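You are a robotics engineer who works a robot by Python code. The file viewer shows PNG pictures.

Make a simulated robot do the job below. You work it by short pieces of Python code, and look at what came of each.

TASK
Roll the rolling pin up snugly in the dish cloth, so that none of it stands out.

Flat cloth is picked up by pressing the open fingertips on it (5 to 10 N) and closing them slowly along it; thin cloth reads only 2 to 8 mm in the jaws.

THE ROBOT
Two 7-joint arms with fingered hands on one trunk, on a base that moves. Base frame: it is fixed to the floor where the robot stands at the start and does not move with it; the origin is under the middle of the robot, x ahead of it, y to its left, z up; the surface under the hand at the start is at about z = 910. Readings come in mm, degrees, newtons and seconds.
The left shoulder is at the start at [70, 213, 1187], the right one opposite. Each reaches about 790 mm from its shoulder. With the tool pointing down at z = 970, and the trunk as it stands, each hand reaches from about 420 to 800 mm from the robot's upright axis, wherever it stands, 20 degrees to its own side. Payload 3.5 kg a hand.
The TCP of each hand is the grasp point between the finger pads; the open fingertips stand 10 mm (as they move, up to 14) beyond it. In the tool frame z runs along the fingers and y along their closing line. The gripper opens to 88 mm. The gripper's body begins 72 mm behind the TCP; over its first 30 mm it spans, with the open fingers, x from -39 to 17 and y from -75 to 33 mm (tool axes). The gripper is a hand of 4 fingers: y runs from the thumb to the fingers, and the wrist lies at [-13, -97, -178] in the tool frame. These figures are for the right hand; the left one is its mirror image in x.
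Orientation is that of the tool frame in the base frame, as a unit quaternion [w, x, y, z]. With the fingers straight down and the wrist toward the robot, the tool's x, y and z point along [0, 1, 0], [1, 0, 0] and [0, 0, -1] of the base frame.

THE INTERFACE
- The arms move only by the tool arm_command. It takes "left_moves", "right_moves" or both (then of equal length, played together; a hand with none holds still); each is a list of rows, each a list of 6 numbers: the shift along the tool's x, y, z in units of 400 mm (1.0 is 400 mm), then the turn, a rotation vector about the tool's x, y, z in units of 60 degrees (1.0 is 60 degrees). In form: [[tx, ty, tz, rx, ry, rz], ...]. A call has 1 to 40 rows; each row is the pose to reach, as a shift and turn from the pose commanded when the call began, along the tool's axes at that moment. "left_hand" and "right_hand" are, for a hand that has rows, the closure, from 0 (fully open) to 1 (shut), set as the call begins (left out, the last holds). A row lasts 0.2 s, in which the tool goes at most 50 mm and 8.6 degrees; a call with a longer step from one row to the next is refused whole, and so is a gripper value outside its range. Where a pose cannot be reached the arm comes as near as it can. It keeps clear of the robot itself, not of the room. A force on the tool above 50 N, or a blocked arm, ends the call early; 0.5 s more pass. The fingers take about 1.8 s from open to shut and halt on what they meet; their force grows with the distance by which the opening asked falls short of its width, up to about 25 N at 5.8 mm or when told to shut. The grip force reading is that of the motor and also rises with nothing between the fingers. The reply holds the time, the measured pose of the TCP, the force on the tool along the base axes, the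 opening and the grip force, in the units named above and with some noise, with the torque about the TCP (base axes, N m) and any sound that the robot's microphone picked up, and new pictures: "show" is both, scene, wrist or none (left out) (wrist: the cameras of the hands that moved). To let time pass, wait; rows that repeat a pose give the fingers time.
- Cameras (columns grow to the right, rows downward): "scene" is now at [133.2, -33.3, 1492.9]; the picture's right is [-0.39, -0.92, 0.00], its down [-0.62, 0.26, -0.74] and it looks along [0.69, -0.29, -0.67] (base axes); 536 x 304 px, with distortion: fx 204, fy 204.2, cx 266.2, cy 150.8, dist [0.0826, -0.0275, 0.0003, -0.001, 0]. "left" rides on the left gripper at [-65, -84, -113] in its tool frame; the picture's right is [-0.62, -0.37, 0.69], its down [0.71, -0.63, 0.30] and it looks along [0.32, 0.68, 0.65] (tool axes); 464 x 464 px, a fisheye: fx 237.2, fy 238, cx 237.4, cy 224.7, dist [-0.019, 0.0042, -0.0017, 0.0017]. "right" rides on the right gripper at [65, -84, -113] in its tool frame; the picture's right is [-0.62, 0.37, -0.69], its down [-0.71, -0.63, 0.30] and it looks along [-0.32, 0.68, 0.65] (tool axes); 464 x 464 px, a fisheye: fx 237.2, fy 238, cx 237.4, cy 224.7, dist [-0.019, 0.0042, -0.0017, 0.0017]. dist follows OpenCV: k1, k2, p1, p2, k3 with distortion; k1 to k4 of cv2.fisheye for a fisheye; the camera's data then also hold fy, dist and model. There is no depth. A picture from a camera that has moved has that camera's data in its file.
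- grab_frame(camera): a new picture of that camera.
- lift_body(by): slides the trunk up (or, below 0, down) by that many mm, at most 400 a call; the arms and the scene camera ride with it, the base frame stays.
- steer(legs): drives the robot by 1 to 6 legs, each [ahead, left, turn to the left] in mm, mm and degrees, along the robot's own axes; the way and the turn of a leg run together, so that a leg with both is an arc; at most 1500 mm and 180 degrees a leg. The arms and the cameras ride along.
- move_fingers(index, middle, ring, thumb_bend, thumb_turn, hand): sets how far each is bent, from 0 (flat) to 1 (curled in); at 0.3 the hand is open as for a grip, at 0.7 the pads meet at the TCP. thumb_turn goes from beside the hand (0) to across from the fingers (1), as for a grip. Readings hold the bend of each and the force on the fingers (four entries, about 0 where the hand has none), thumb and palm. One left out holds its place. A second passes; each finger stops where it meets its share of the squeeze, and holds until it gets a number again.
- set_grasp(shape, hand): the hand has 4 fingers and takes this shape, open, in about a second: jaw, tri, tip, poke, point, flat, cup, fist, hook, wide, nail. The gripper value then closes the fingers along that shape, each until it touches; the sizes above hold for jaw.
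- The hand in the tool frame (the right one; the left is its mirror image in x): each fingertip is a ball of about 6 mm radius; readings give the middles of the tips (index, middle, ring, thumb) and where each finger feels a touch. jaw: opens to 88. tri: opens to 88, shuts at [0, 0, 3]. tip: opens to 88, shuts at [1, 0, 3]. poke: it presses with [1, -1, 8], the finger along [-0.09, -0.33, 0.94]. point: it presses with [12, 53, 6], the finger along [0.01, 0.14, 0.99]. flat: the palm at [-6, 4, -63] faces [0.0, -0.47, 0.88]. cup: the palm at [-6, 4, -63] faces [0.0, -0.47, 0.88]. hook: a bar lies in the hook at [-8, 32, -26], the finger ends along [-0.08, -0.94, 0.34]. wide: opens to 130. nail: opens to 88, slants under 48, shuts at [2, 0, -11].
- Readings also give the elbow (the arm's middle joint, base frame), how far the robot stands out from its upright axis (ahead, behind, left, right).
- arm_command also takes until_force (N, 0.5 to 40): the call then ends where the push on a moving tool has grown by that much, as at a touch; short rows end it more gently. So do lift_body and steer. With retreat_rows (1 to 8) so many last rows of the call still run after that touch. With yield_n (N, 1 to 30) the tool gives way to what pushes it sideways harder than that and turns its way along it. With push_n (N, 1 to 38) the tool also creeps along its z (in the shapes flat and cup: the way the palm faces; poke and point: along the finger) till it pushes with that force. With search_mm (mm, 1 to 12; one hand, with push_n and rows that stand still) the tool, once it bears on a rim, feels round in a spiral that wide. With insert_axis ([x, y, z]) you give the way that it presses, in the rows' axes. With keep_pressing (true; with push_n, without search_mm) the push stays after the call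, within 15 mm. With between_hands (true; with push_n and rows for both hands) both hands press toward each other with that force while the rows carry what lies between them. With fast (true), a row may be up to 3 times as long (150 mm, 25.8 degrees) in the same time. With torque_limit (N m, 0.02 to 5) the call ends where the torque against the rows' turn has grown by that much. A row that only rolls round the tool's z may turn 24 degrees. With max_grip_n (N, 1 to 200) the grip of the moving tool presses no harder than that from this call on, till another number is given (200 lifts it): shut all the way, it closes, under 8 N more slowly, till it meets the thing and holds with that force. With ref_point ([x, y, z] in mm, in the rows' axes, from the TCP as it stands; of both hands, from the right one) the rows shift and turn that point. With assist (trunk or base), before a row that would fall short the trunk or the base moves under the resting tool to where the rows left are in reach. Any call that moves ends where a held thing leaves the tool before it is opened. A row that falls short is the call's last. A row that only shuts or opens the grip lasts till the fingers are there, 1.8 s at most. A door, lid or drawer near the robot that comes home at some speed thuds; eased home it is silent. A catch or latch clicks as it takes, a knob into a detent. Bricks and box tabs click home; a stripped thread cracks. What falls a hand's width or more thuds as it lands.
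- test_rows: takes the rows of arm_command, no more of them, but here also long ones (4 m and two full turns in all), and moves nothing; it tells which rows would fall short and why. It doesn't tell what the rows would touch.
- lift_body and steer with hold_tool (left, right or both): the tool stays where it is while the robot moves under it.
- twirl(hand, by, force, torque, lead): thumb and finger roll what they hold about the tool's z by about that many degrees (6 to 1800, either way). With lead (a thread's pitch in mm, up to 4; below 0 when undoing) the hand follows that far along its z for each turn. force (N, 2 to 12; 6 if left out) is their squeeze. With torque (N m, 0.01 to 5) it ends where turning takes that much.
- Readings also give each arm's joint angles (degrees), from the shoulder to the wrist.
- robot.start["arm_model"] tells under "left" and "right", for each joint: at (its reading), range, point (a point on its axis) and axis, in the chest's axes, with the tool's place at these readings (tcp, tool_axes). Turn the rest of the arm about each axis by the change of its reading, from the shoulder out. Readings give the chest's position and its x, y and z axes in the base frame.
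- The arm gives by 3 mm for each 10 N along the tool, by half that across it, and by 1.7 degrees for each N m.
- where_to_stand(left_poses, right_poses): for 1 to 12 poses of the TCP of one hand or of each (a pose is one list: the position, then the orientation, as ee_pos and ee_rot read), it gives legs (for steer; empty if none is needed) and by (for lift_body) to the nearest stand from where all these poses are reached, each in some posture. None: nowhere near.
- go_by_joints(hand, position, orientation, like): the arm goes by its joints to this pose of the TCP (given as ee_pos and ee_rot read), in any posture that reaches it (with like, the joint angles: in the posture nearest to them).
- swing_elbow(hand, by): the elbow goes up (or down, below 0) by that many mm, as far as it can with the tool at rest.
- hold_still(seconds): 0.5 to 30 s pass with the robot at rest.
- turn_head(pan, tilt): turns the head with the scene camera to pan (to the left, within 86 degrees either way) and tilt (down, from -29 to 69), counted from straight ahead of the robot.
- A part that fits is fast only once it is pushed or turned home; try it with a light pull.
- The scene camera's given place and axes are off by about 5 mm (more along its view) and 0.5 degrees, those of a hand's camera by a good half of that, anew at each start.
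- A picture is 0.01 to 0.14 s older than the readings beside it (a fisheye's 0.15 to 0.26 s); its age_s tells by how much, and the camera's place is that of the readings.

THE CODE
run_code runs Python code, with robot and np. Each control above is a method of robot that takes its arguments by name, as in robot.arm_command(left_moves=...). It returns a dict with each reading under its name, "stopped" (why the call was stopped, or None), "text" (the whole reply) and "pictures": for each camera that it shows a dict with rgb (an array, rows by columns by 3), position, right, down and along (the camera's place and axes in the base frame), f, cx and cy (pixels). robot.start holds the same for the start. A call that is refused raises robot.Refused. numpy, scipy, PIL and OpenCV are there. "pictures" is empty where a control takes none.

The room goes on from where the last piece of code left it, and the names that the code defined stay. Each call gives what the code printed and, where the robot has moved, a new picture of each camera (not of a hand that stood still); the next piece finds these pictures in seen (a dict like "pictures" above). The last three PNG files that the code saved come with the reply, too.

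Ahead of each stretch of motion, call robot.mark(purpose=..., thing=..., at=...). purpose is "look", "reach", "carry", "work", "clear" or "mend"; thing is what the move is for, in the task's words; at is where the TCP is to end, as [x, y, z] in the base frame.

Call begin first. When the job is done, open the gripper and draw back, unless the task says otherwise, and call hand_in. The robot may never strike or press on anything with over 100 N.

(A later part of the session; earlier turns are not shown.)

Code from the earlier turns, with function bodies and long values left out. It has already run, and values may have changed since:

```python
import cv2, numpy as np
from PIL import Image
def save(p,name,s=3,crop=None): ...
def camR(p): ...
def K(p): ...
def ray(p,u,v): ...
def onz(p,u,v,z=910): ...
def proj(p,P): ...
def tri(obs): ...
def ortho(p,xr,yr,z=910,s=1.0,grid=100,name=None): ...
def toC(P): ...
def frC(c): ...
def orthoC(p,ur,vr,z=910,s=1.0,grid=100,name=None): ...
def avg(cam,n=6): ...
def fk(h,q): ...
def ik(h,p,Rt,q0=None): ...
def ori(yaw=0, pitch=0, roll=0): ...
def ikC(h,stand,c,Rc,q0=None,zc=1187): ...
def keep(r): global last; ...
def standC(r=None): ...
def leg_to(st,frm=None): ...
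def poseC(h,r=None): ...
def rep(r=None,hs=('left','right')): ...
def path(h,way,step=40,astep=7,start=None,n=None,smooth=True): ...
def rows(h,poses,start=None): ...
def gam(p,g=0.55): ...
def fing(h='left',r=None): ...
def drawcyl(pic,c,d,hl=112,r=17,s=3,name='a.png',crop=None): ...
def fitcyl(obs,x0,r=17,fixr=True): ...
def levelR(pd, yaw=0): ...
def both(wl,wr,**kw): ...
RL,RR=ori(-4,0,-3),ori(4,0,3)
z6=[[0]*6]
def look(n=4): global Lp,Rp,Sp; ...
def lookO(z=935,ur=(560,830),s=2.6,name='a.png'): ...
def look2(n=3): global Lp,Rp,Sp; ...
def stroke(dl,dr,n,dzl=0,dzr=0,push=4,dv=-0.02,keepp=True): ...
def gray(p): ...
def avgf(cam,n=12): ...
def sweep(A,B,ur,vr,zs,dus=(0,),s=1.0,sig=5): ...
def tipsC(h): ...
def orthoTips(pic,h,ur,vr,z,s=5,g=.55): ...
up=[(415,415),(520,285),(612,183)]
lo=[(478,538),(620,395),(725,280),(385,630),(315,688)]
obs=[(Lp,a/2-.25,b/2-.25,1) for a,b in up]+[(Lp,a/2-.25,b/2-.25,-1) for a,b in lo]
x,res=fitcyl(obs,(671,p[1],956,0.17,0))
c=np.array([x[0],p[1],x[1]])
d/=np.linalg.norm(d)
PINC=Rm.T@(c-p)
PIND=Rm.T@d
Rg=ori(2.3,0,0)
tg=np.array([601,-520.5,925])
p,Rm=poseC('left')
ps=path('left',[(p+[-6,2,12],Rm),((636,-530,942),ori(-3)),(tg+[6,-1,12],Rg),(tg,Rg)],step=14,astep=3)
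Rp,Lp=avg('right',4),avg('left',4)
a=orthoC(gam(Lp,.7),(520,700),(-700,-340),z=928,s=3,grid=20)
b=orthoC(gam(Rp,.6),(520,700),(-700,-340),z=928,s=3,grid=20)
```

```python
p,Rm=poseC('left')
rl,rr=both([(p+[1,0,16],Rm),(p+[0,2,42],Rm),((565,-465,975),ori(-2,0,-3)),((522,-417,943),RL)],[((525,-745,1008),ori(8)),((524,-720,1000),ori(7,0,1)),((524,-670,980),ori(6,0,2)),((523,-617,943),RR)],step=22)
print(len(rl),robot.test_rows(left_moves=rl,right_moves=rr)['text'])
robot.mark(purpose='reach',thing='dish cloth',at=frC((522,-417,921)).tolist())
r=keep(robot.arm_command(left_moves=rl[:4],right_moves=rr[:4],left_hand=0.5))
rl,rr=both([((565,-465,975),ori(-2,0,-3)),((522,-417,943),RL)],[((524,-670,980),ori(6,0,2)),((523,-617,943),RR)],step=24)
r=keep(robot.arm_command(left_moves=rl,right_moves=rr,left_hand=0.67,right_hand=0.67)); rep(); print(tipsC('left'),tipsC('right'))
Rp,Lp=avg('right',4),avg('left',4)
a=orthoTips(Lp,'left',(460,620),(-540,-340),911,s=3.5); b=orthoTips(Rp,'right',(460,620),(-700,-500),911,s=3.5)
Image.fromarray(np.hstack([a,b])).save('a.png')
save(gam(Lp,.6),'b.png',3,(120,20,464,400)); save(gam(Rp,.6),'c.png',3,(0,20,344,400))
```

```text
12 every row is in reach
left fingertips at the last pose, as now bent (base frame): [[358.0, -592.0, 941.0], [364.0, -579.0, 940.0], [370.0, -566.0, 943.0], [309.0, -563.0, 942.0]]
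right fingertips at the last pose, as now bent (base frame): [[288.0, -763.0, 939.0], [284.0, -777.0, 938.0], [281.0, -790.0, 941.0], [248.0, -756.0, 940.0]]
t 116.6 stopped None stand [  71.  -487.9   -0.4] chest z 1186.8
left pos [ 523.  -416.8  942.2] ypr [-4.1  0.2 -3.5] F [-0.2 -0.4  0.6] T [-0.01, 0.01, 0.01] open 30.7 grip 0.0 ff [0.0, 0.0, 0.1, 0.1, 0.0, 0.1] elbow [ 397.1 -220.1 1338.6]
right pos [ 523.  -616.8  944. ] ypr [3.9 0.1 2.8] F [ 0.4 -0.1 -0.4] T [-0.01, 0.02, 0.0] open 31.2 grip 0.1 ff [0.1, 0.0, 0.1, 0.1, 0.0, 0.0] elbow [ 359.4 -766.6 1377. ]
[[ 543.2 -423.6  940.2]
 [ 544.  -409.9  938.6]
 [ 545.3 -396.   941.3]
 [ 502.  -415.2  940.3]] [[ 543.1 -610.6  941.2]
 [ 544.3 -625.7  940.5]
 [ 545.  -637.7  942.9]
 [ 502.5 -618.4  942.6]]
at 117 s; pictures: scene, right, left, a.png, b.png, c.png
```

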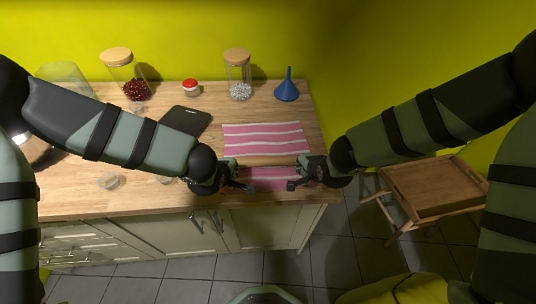

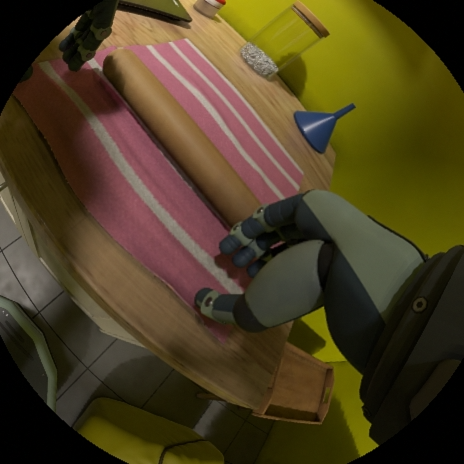

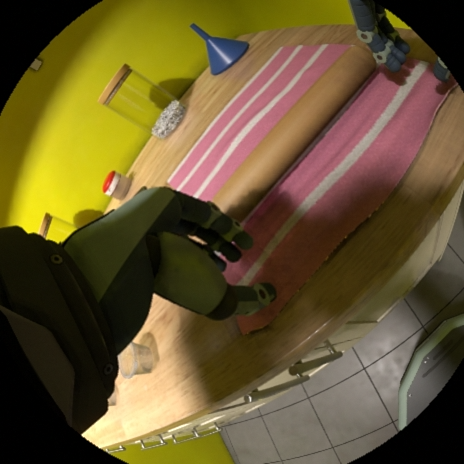

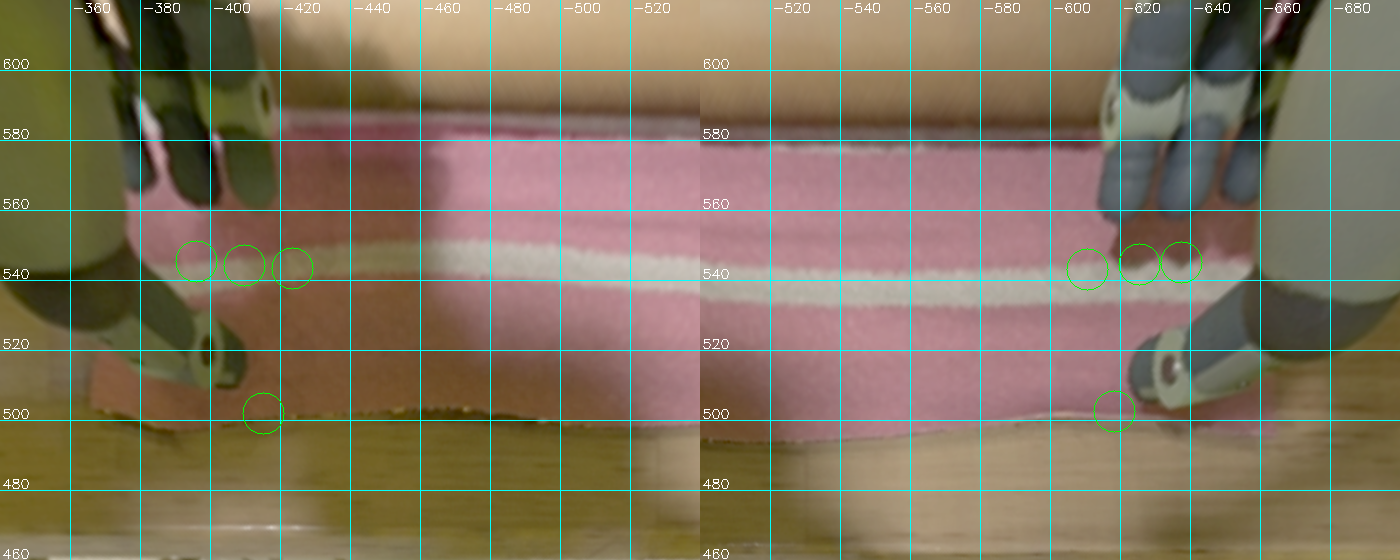

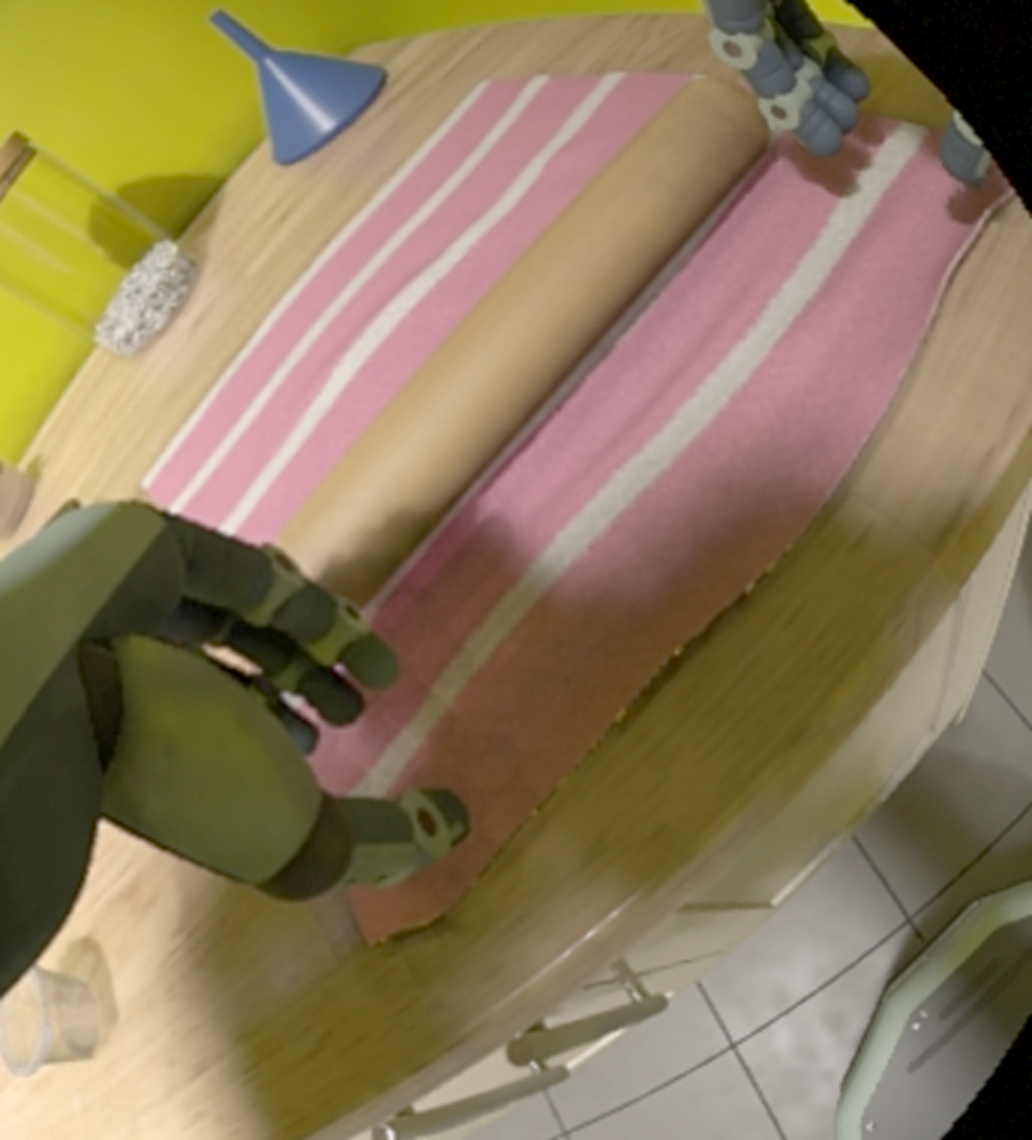

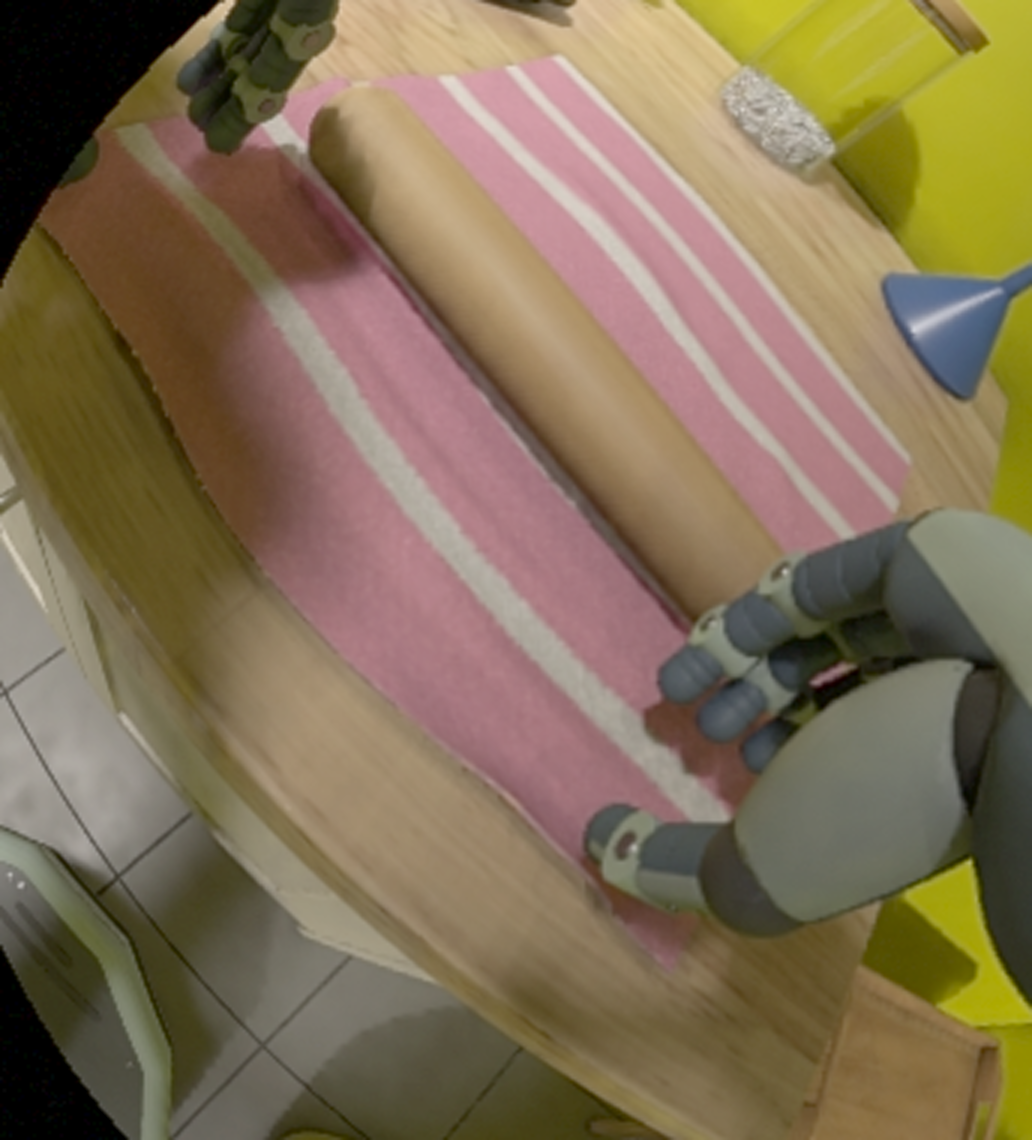

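```python
rl,rr=both([((525.5,-417,923),RL)],[((524.5,-617,923),RR)],step=10)
r=keep(robot.arm_command(left_moves=rl,right_moves=rr))
robot.mark(purpose='work',thing='dish cloth',at=frC((525.5,-417,920)).tolist())
r=keep(robot.arm_command(left_moves=z6*5,right_moves=z6*5,push_n=7,keep_pressing=True)); rep(); print(tipsC('left'),tipsC('right'))
r=keep(robot.arm_command(left_moves=z6*8,right_moves=z6*8,push_n=7,left_hand=1.0,right_hand=1.0,max_grip_n=7.5)); rep(); fing(); fing('right')
Rp,Lp=avg('right',4),avg('left',4)
save(gam(Lp,.6),'b.png',3,(120,20,464,380)); save(gam(Rp,.6),'c.png',3,(0,20,344,380))
lookO(928,(480,660),2.8)
```

```text
t 119.3 stopped None stand [  71.  -487.9   -0.4] chest z 1187.2
left pos [ 524.8 -416.7  920. ] ypr [-3.9  0.3 -3. ] F [-0.6  0.1  9. ] T [0.05, 0.13, -0.01] open 27.7 grip 0.0 ff [0.0, 0.0, 0.0, 0.1, 0.0, 0.0] elbow [ 405.  -228.5 1323.9]
right pos [ 525.8 -615.9  918.8] ypr [4.2 0.5 3.3] F [2.5 0.1 6.8] T [-0.05, -0.06, 0.01] open 21.1 grip 2.1 ff [0.0, 0.0, 0.0, 0.0, 0.0, 0.1] elbow [ 378.8 -763.6 1355.1]
[[ 545.  -423.4  918. ]
 [ 546.  -408.   917. ]
 [ 547.1 -395.9  919.3]
 [ 503.  -415.3  916.8]] [[ 538.5 -609.1  917.3]
 [ 541.5 -623.8  916.3]
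 [ 539.3 -637.7  917.5]
 [ 515.3 -616.   918.1]]
t 121.4 stopped None stand [  71.  -487.9   -0.4] chest z 1187.2
left pos [ 526.7 -417.7  921.5] ypr [-3.8  0.3 -3.1] F [ 0.6 -0.4  7.5] T [0.0, 0.0, 0.04] open 0.0 grip 7.8 ff [0.1, 0.1, 0.0, 0.0, 0.0, 0.0] elbow [ 405.  -228.8 1324. ]
right pos [ 527.6 -614.3  918.4] ypr [4.1 0.4 3.4] F [0.8 0.6 6.8] T [-0.02, -0.02, 0.0] open 10.0 grip 7.4 ff [0.0, 0.0, 0.1, 0.0, 0.0, 0.1] elbow [ 378.2 -764.1 1351.2]
['left_mean force: [-0.06, -0.04, 7.45]', 'left_ft_torque: [0.0, 0.0, 0.04]', 'left_opening: 0.0', 'left_grasp_force: 7.8', 'left_bend: [0.69, 0.71, 0.72, 0.7, 1.0]', 'left_finger forces: [0.1, 0.1, 0.0, 0.0, 0.0, 0.0]', 'left_fingertips: [[-6.8, 2.7, 4.0], [11.4, 0.9, 4.4], [22.0, -1.5, 0.1], [-0.6, -6.3, 3.9]]']
['right_mean force: [1.52, -0.43, 6.15]', 'right_ft_torque: [-0.02, -0.01, 0.0]', 'right_opening: 10.0', 'right_grasp_force: 7.4', 'right_bend: [0.7, 0.7, 0.7, 0.66, 1.0]', 'right_finger forces: [0.0, 0.0, 0.1, 0.0, 0.0, 0.1]', 'right_fingertips: [[5.5, 7.1, 1.8], [-9.1, 7.9, 1.4], [-22.2, 5.2, 0.2], [0.6, -4.5, -0.2]]']
at 121 s; pictures: scene, right, left, b.png, c.png, a.png
```

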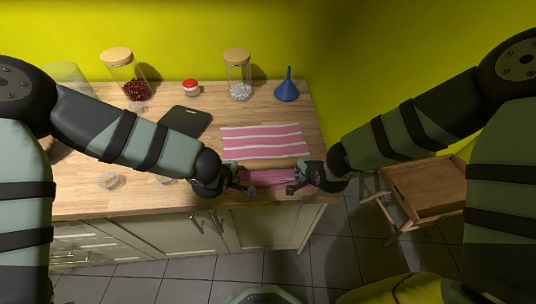

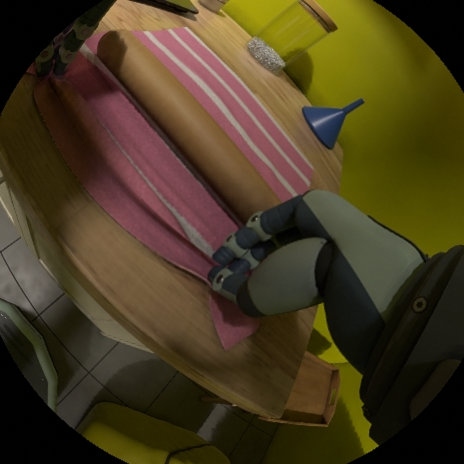

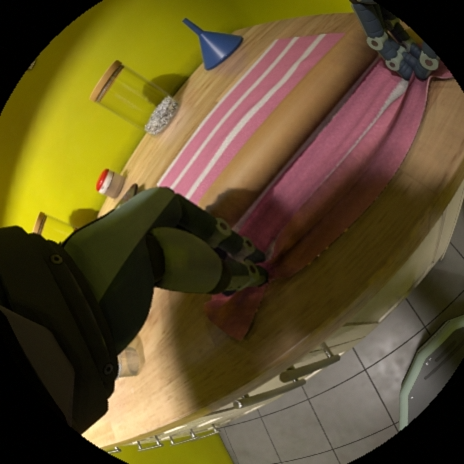

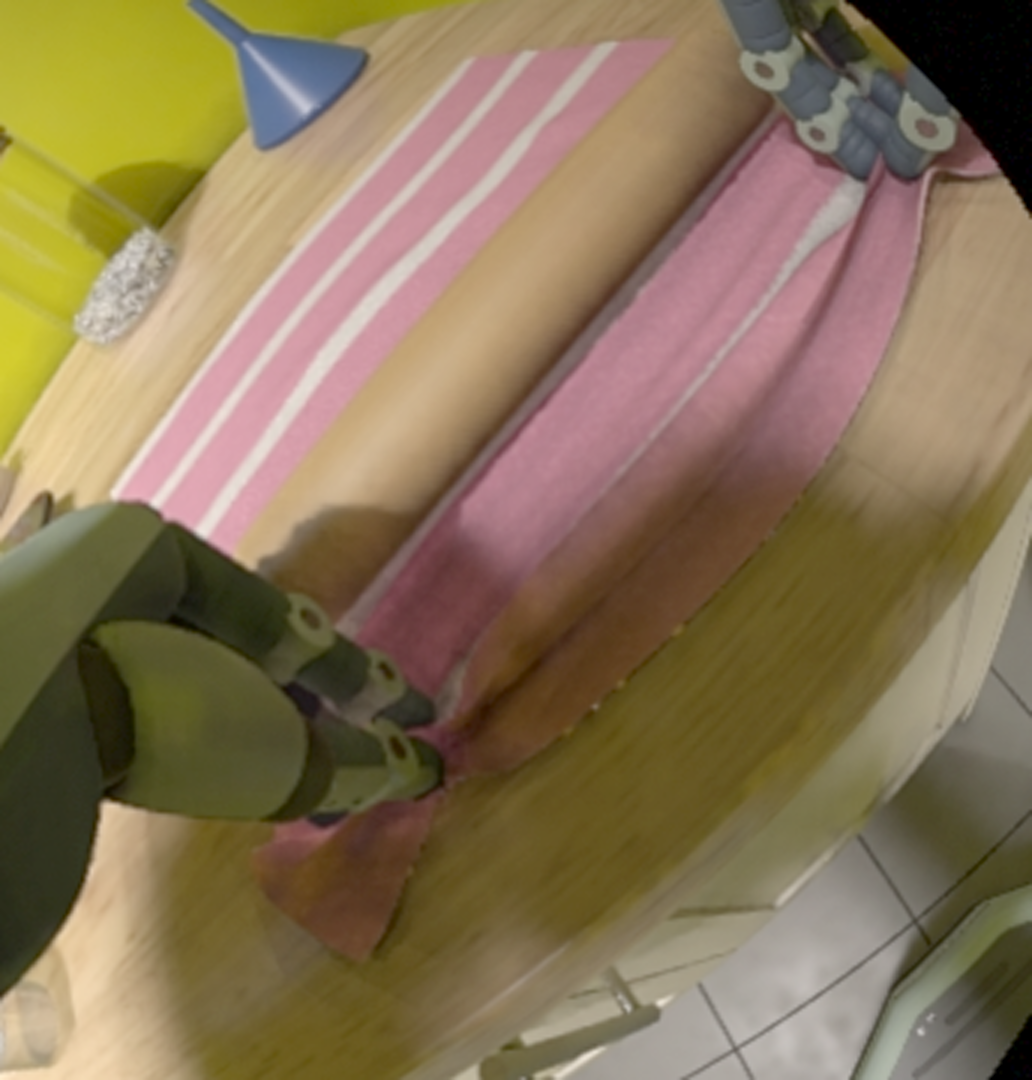

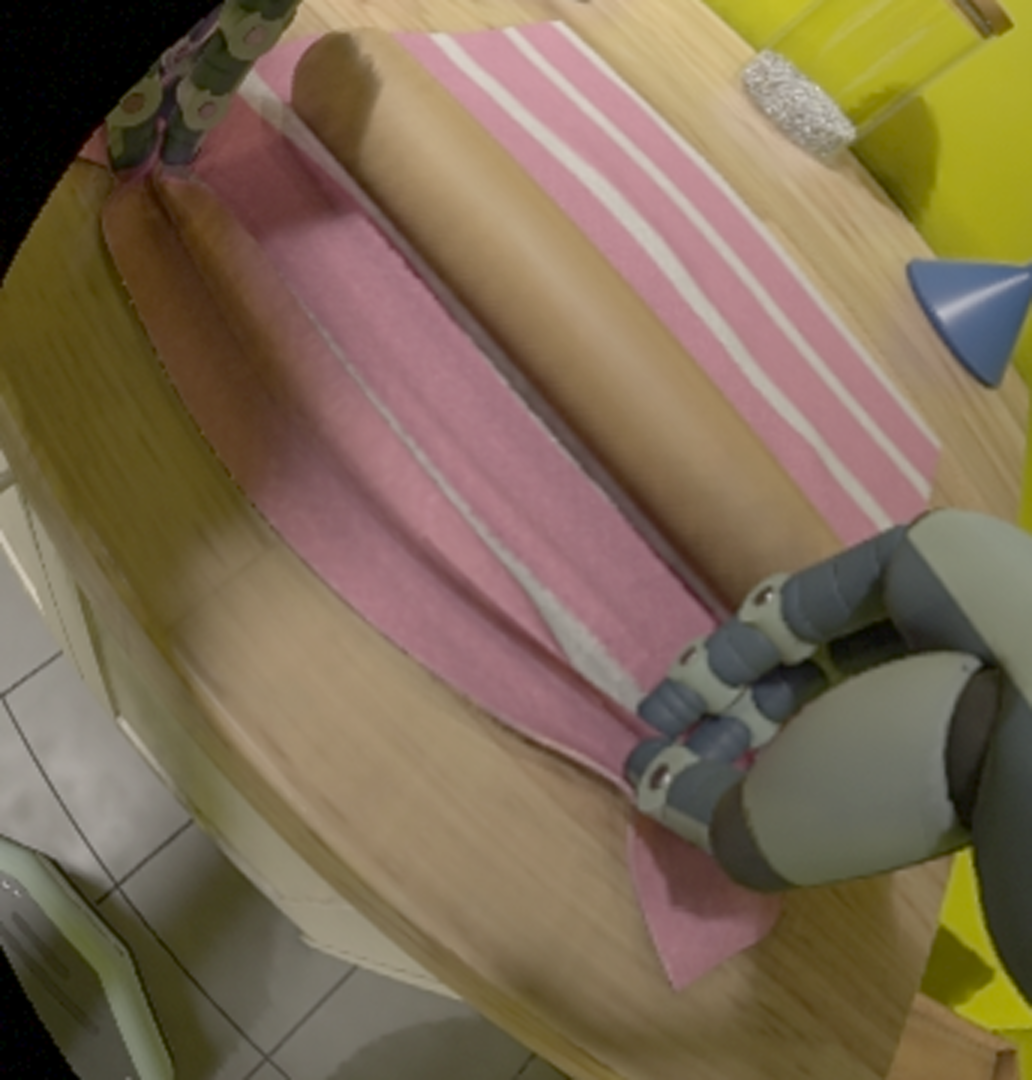

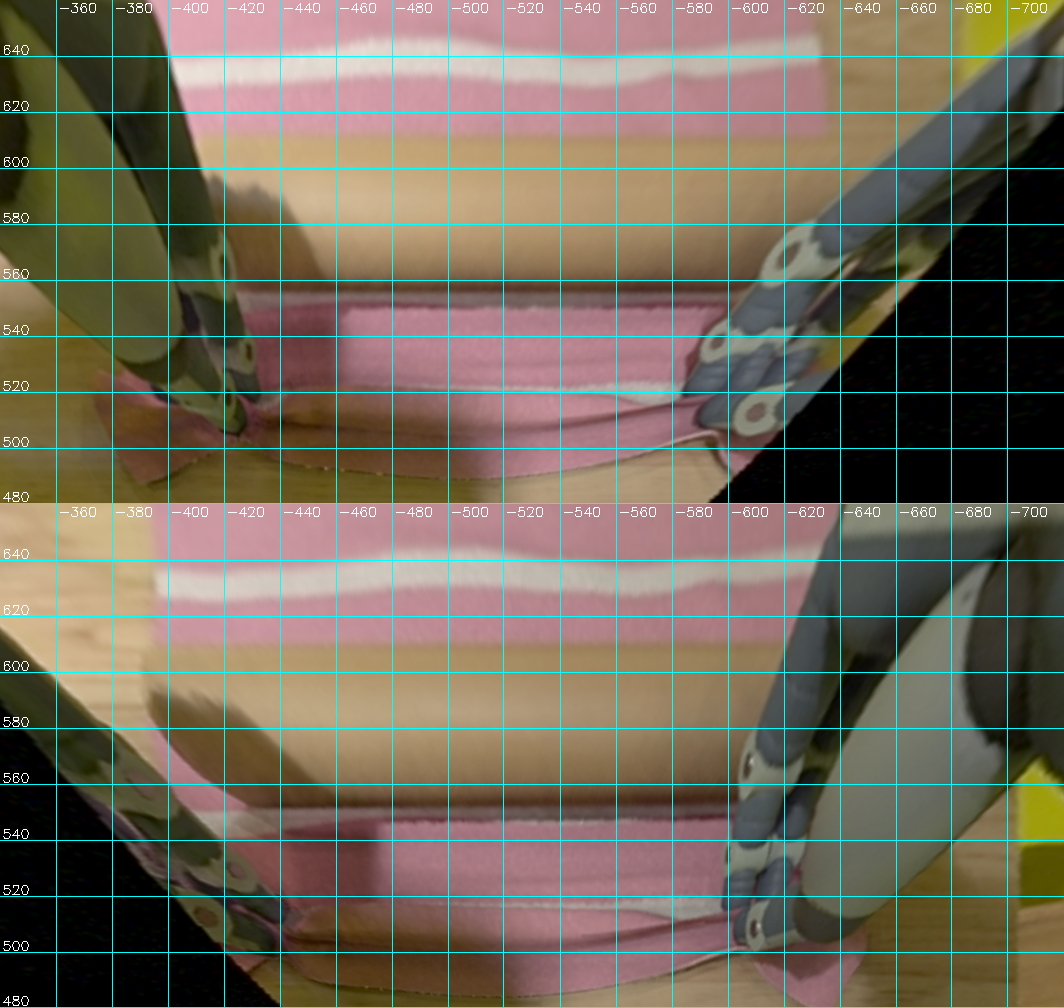

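```python
pts=[(530.5,938.5),(542.5,952.5),(558.5,959.5)]
wl=[((a+2,-417.5,b+4+2),RL) for a,b in pts]; wr=[((a+2-k,-614,b+3+2),RR) for (a,b),k in zip(pts,(0,3,5))]
rl,rr=both(wl,wr,step=9)
robot.mark(purpose='work',thing='dish cloth',at=frC((603,-417.5,961)).tolist())
r=keep(robot.arm_command(left_moves=rl,right_moves=rr,left_hand=1.0,right_hand=1.0,max_grip_n=12)); rep(); fing(); fing('right')
look()
```

```text
t 123.9 stopped None stand [  71.  -487.9   -0.4] chest z 1186.1
left pos [ 558.7 -416.6  961.3] ypr [-4.  -0.7 -2.8] F [-0.3 -0.9 -0.1] T [0.01, 0.06, 0.02] open 0.0 grip 12.2 ff [0.0, 0.1, 0.0, 0.0, 0.0, 0.0] elbow [ 388.8 -213.8 1346.7]
right pos [ 554.2 -616.   962.3] ypr [4.1 0.  2.7] F [-0.3  0.7  0.3] T [-0.01, -0.03, 0.0] open 3.3 grip 12.0 ff [0.0, 0.1, 0.0, 0.1, 0.0, 0.0] elbow [ 356.2 -770.5 1378.5]
['left_ft_torque: [0.03, 0.05, 0.02]', 'left_opening: 0.0', 'left_grasp_force: 12.2', 'left_bend: [0.67, 0.71, 0.72, 0.32, 1.0]', 'left_finger forces: [0.0, 0.1, 0.0, 0.0, 0.0, 0.0]', 'left_fingertips: [[-2.8, 3.9, 3.3], [7.3, -0.7, 4.4], [23.7, -2.5, -0.2], [-0.6, -6.3, 3.9]]']
['right_ft_torque: [-0.02, -0.02, 0.0]', 'right_opening: 3.3', 'right_grasp_force: 12.0', 'right_bend: [0.7, 0.71, 0.71, 0.69, 1.0]', 'right_finger forces: [0.0, 0.1, 0.0, 0.1, 0.0, 0.0]', 'right_fingertips: [[5.7, 6.8, 3.0], [-10.2, 4.6, 1.6], [-22.8, 2.6, 0.0], [1.3, -1.7, -0.6]]']
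at 124 s; pictures: scene, right, left, a.png, b.png, c.png
```

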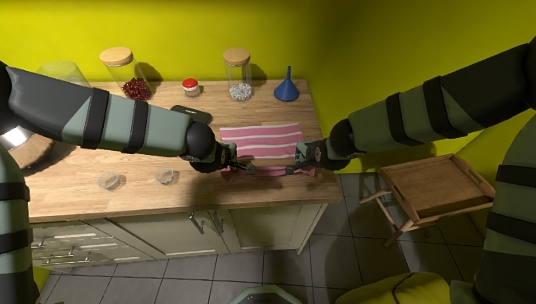

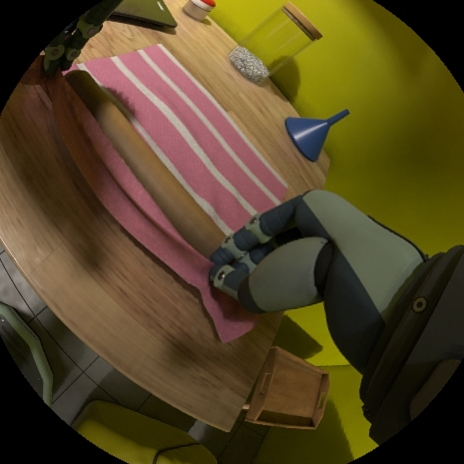

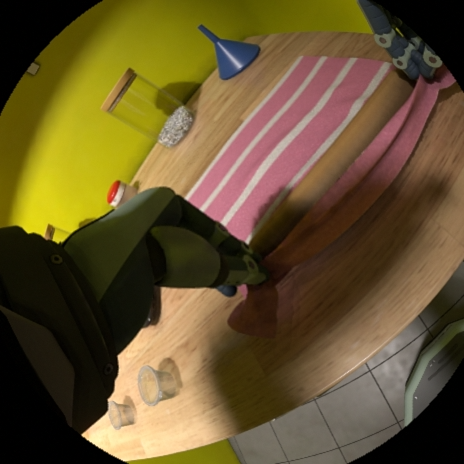

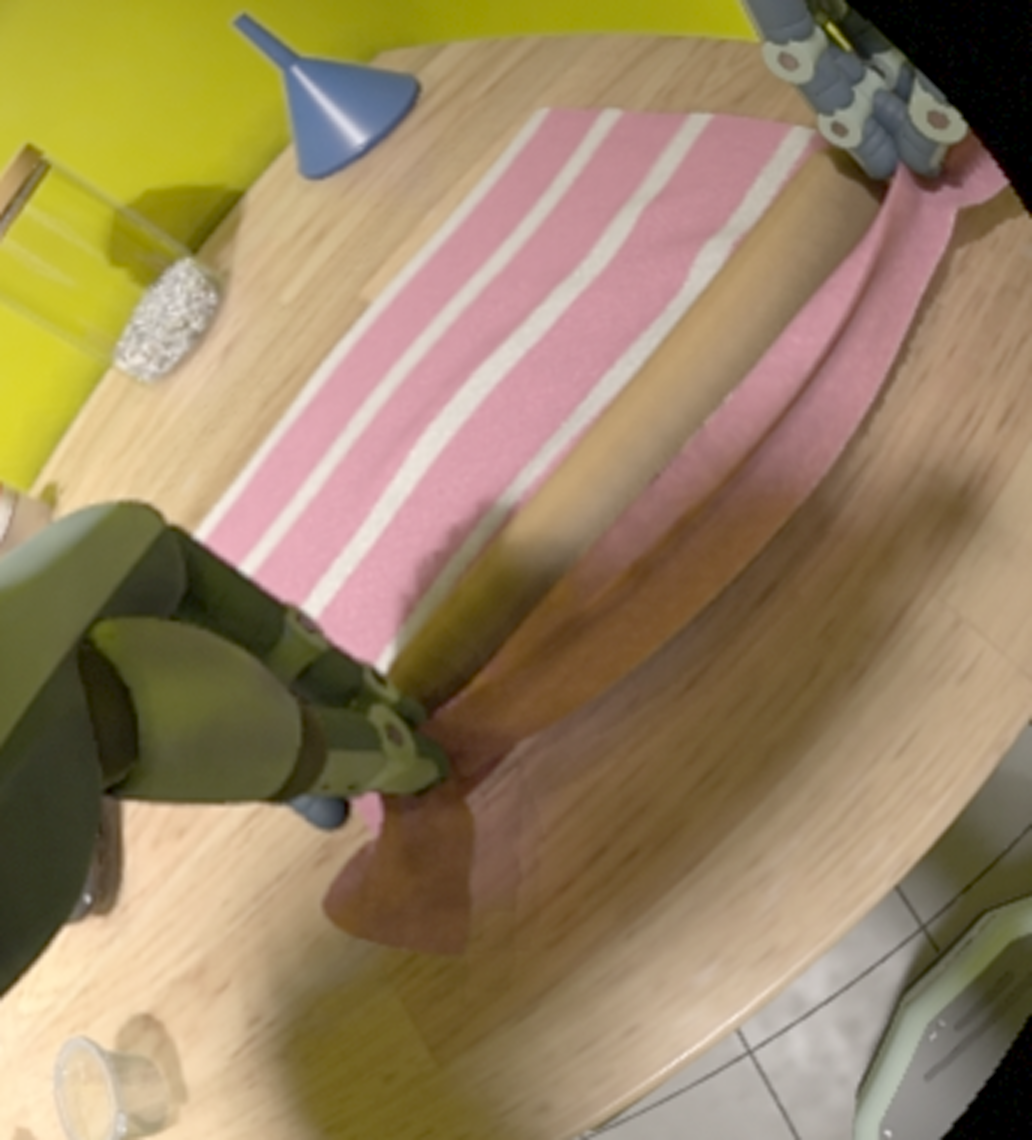

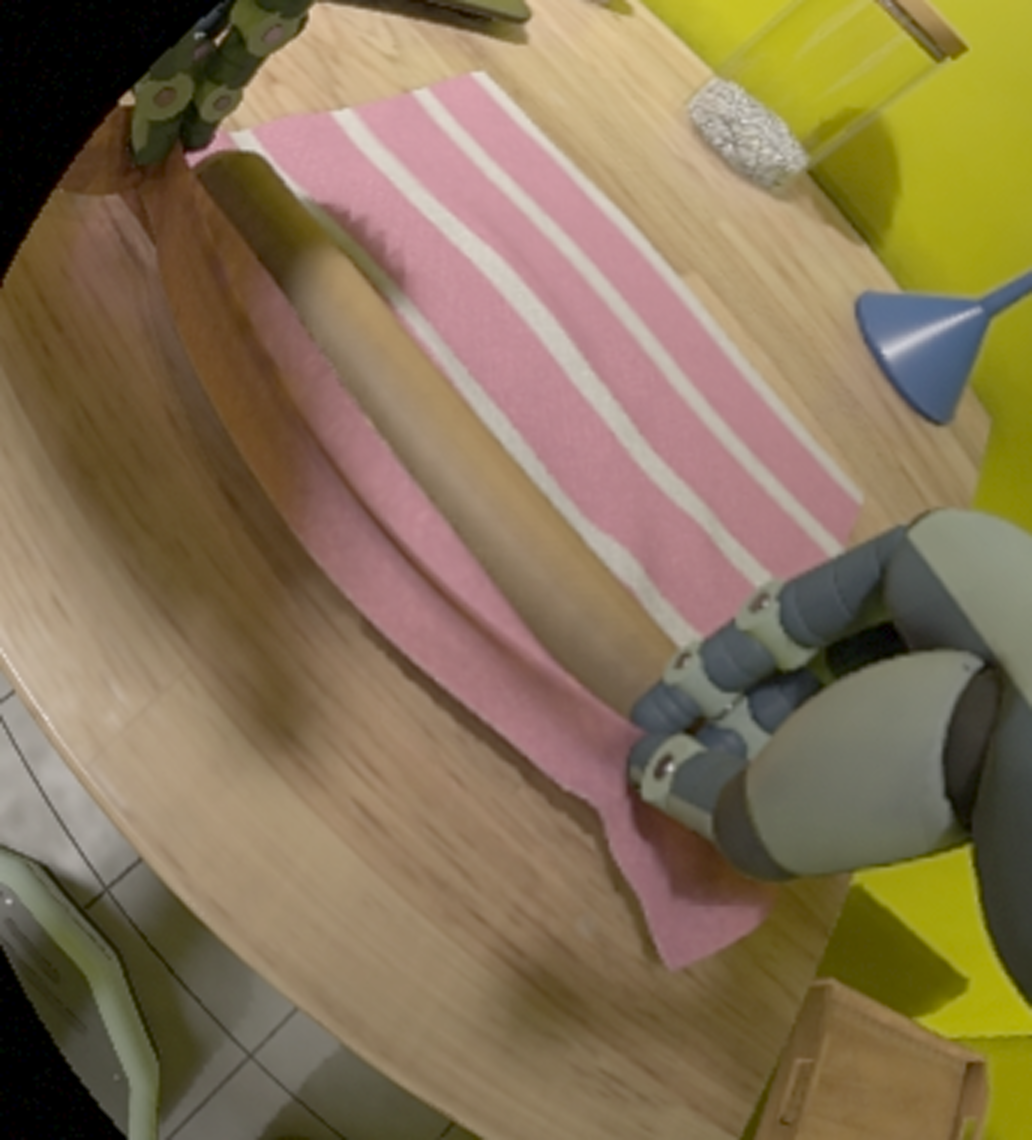

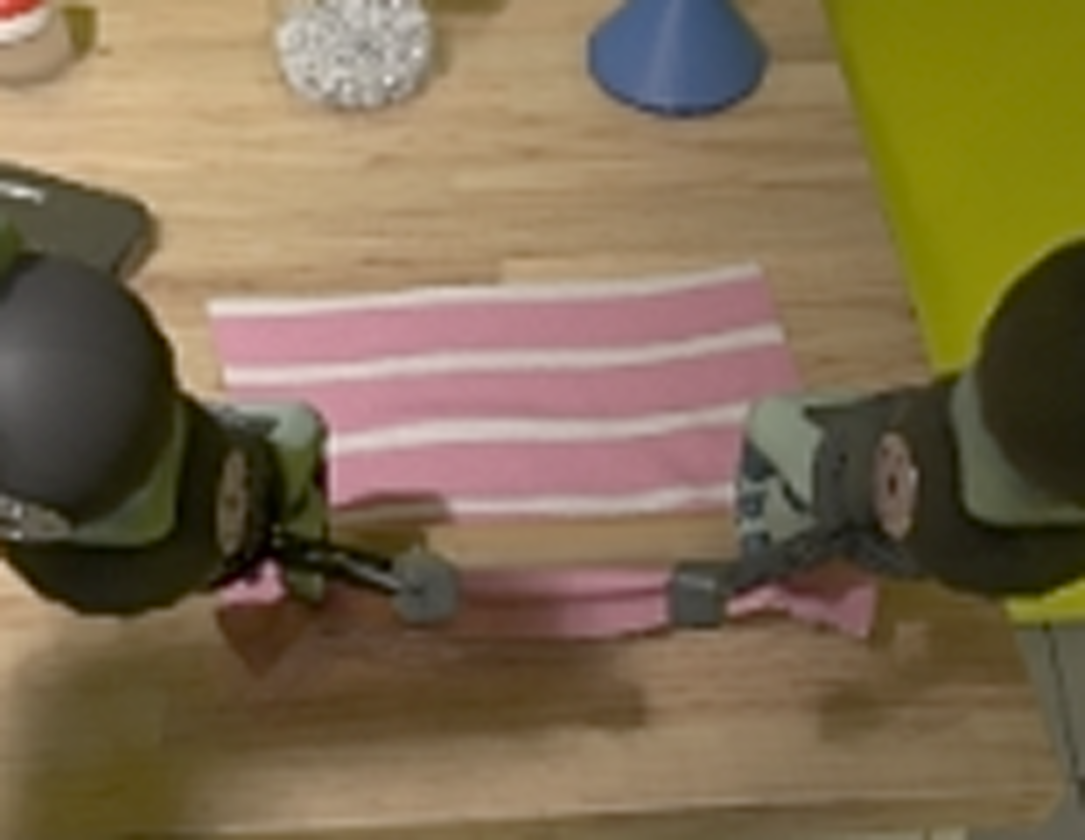

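```python
lookO(928,(500,680),2.8); lookO(911,(590,800),2.6,'b.png'); print(toC(Lp['position']),toC(Rp['position']),tipsC('left'),tipsC('right'))
```

```text
[ 471.5 -468.5 1079.3] [ 466.3 -562.4 1077. ] [[ 562.3 -419.8  958.1]
 [ 558.4 -409.4  956.6]
 [ 557.8 -392.8  960.4]
 [ 552.3 -416.9  957.5]] [[ 560.5 -609.7  959.6]
 [ 559.5 -625.8  960.2]
 [ 558.4 -638.6  961.2]
 [ 552.4 -614.9  963. ]]
at 124 s; pictures: a.png, b.png
```

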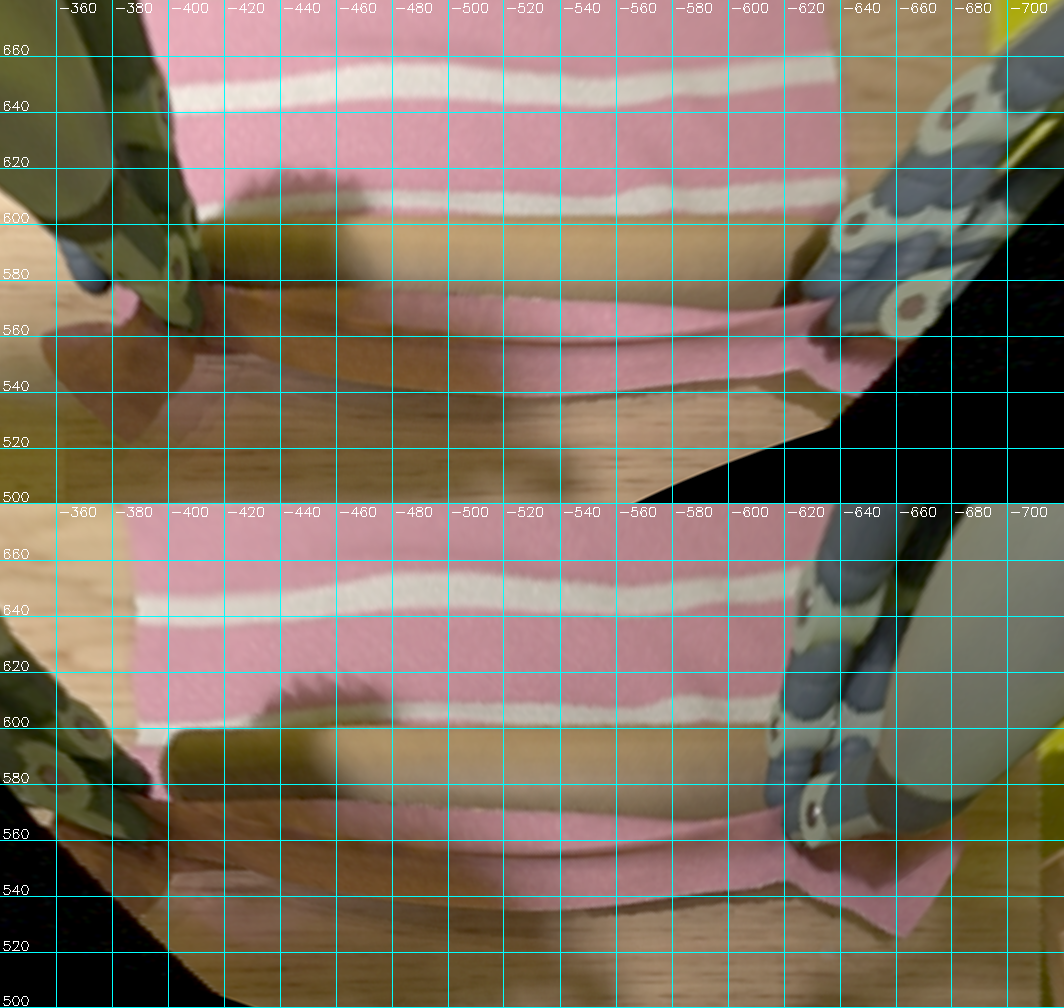

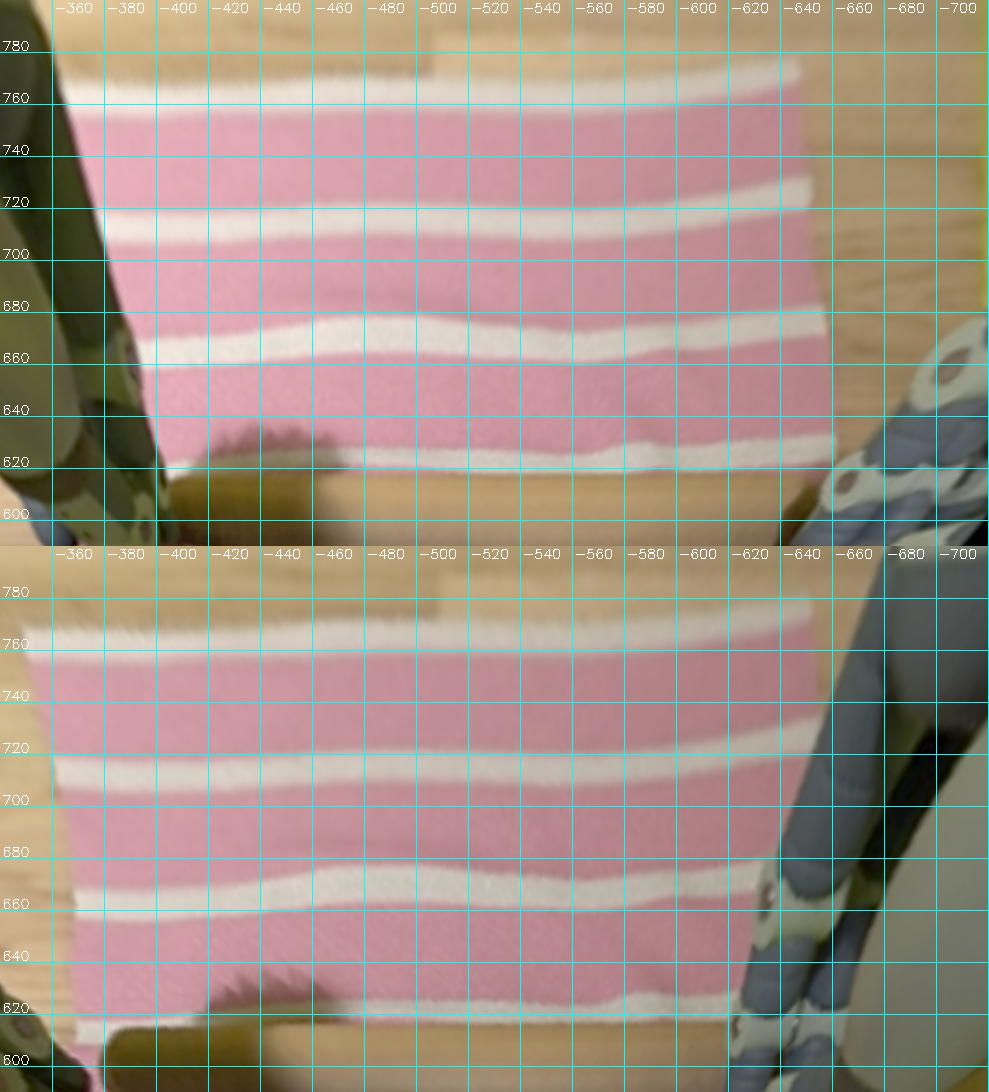

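```python
wl=[((577,-417,964),RL),((595,-417,963.5),RL),((611,-416.5,959.5),RL)]
wr=[((571,-615.5,962.5),RR),((588,-615,961),RR),((603,-614.5,956.5),RR)]
rl,rr=both(wl,wr,step=8)
r=keep(robot.arm_command(left_moves=rl,right_moves=rr)); rep()
look(); lookO(928,(520,700),2.8,'c.png'); print(toC(Lp['position']),toC(Rp['position']),tipsC('left'),tipsC('right'))
```

```text
t 126.5 stopped None stand [  71.  -487.9   -0.4] chest z 1186.1
left pos [ 610.6 -417.4  960.9] ypr [-4.   0.4 -2.8] F [0.  0.2 0.6] T [-0.01, -0.0, -0.02] open 0.0 grip 12.1 ff [0.0, 0.1, 0.1, 0.0, 0.0, 0.1] elbow [ 395.5 -219.1 1332.5]
right pos [ 601.8 -615.1  955.7] ypr [ 4.1 -0.2  2.7] F [0.8 1.3 0.7] T [0.0, 0.02, 0.02] open 3.3 grip 12.4 ff [0.0, 0.0, 0.0, 0.0, 0.1, 0.1] elbow [ 373.6 -762.6 1364.4]
[ 523.2 -469.4 1077. ] [ 515.9 -561.3 1072.2] [[ 614.3 -420.6  957.8]
 [ 610.5 -410.3  956.1]
 [ 609.8 -393.6  959.9]
 [ 604.3 -417.7  957. ]] [[ 608.2 -608.8  953. ]
 [ 607.1 -624.8  953.6]
 [ 606.  -637.6  954.6]
 [ 600.  -613.9  956.4]]
at 127 s; pictures: scene, right, left, a.png, b.png, c.png
```

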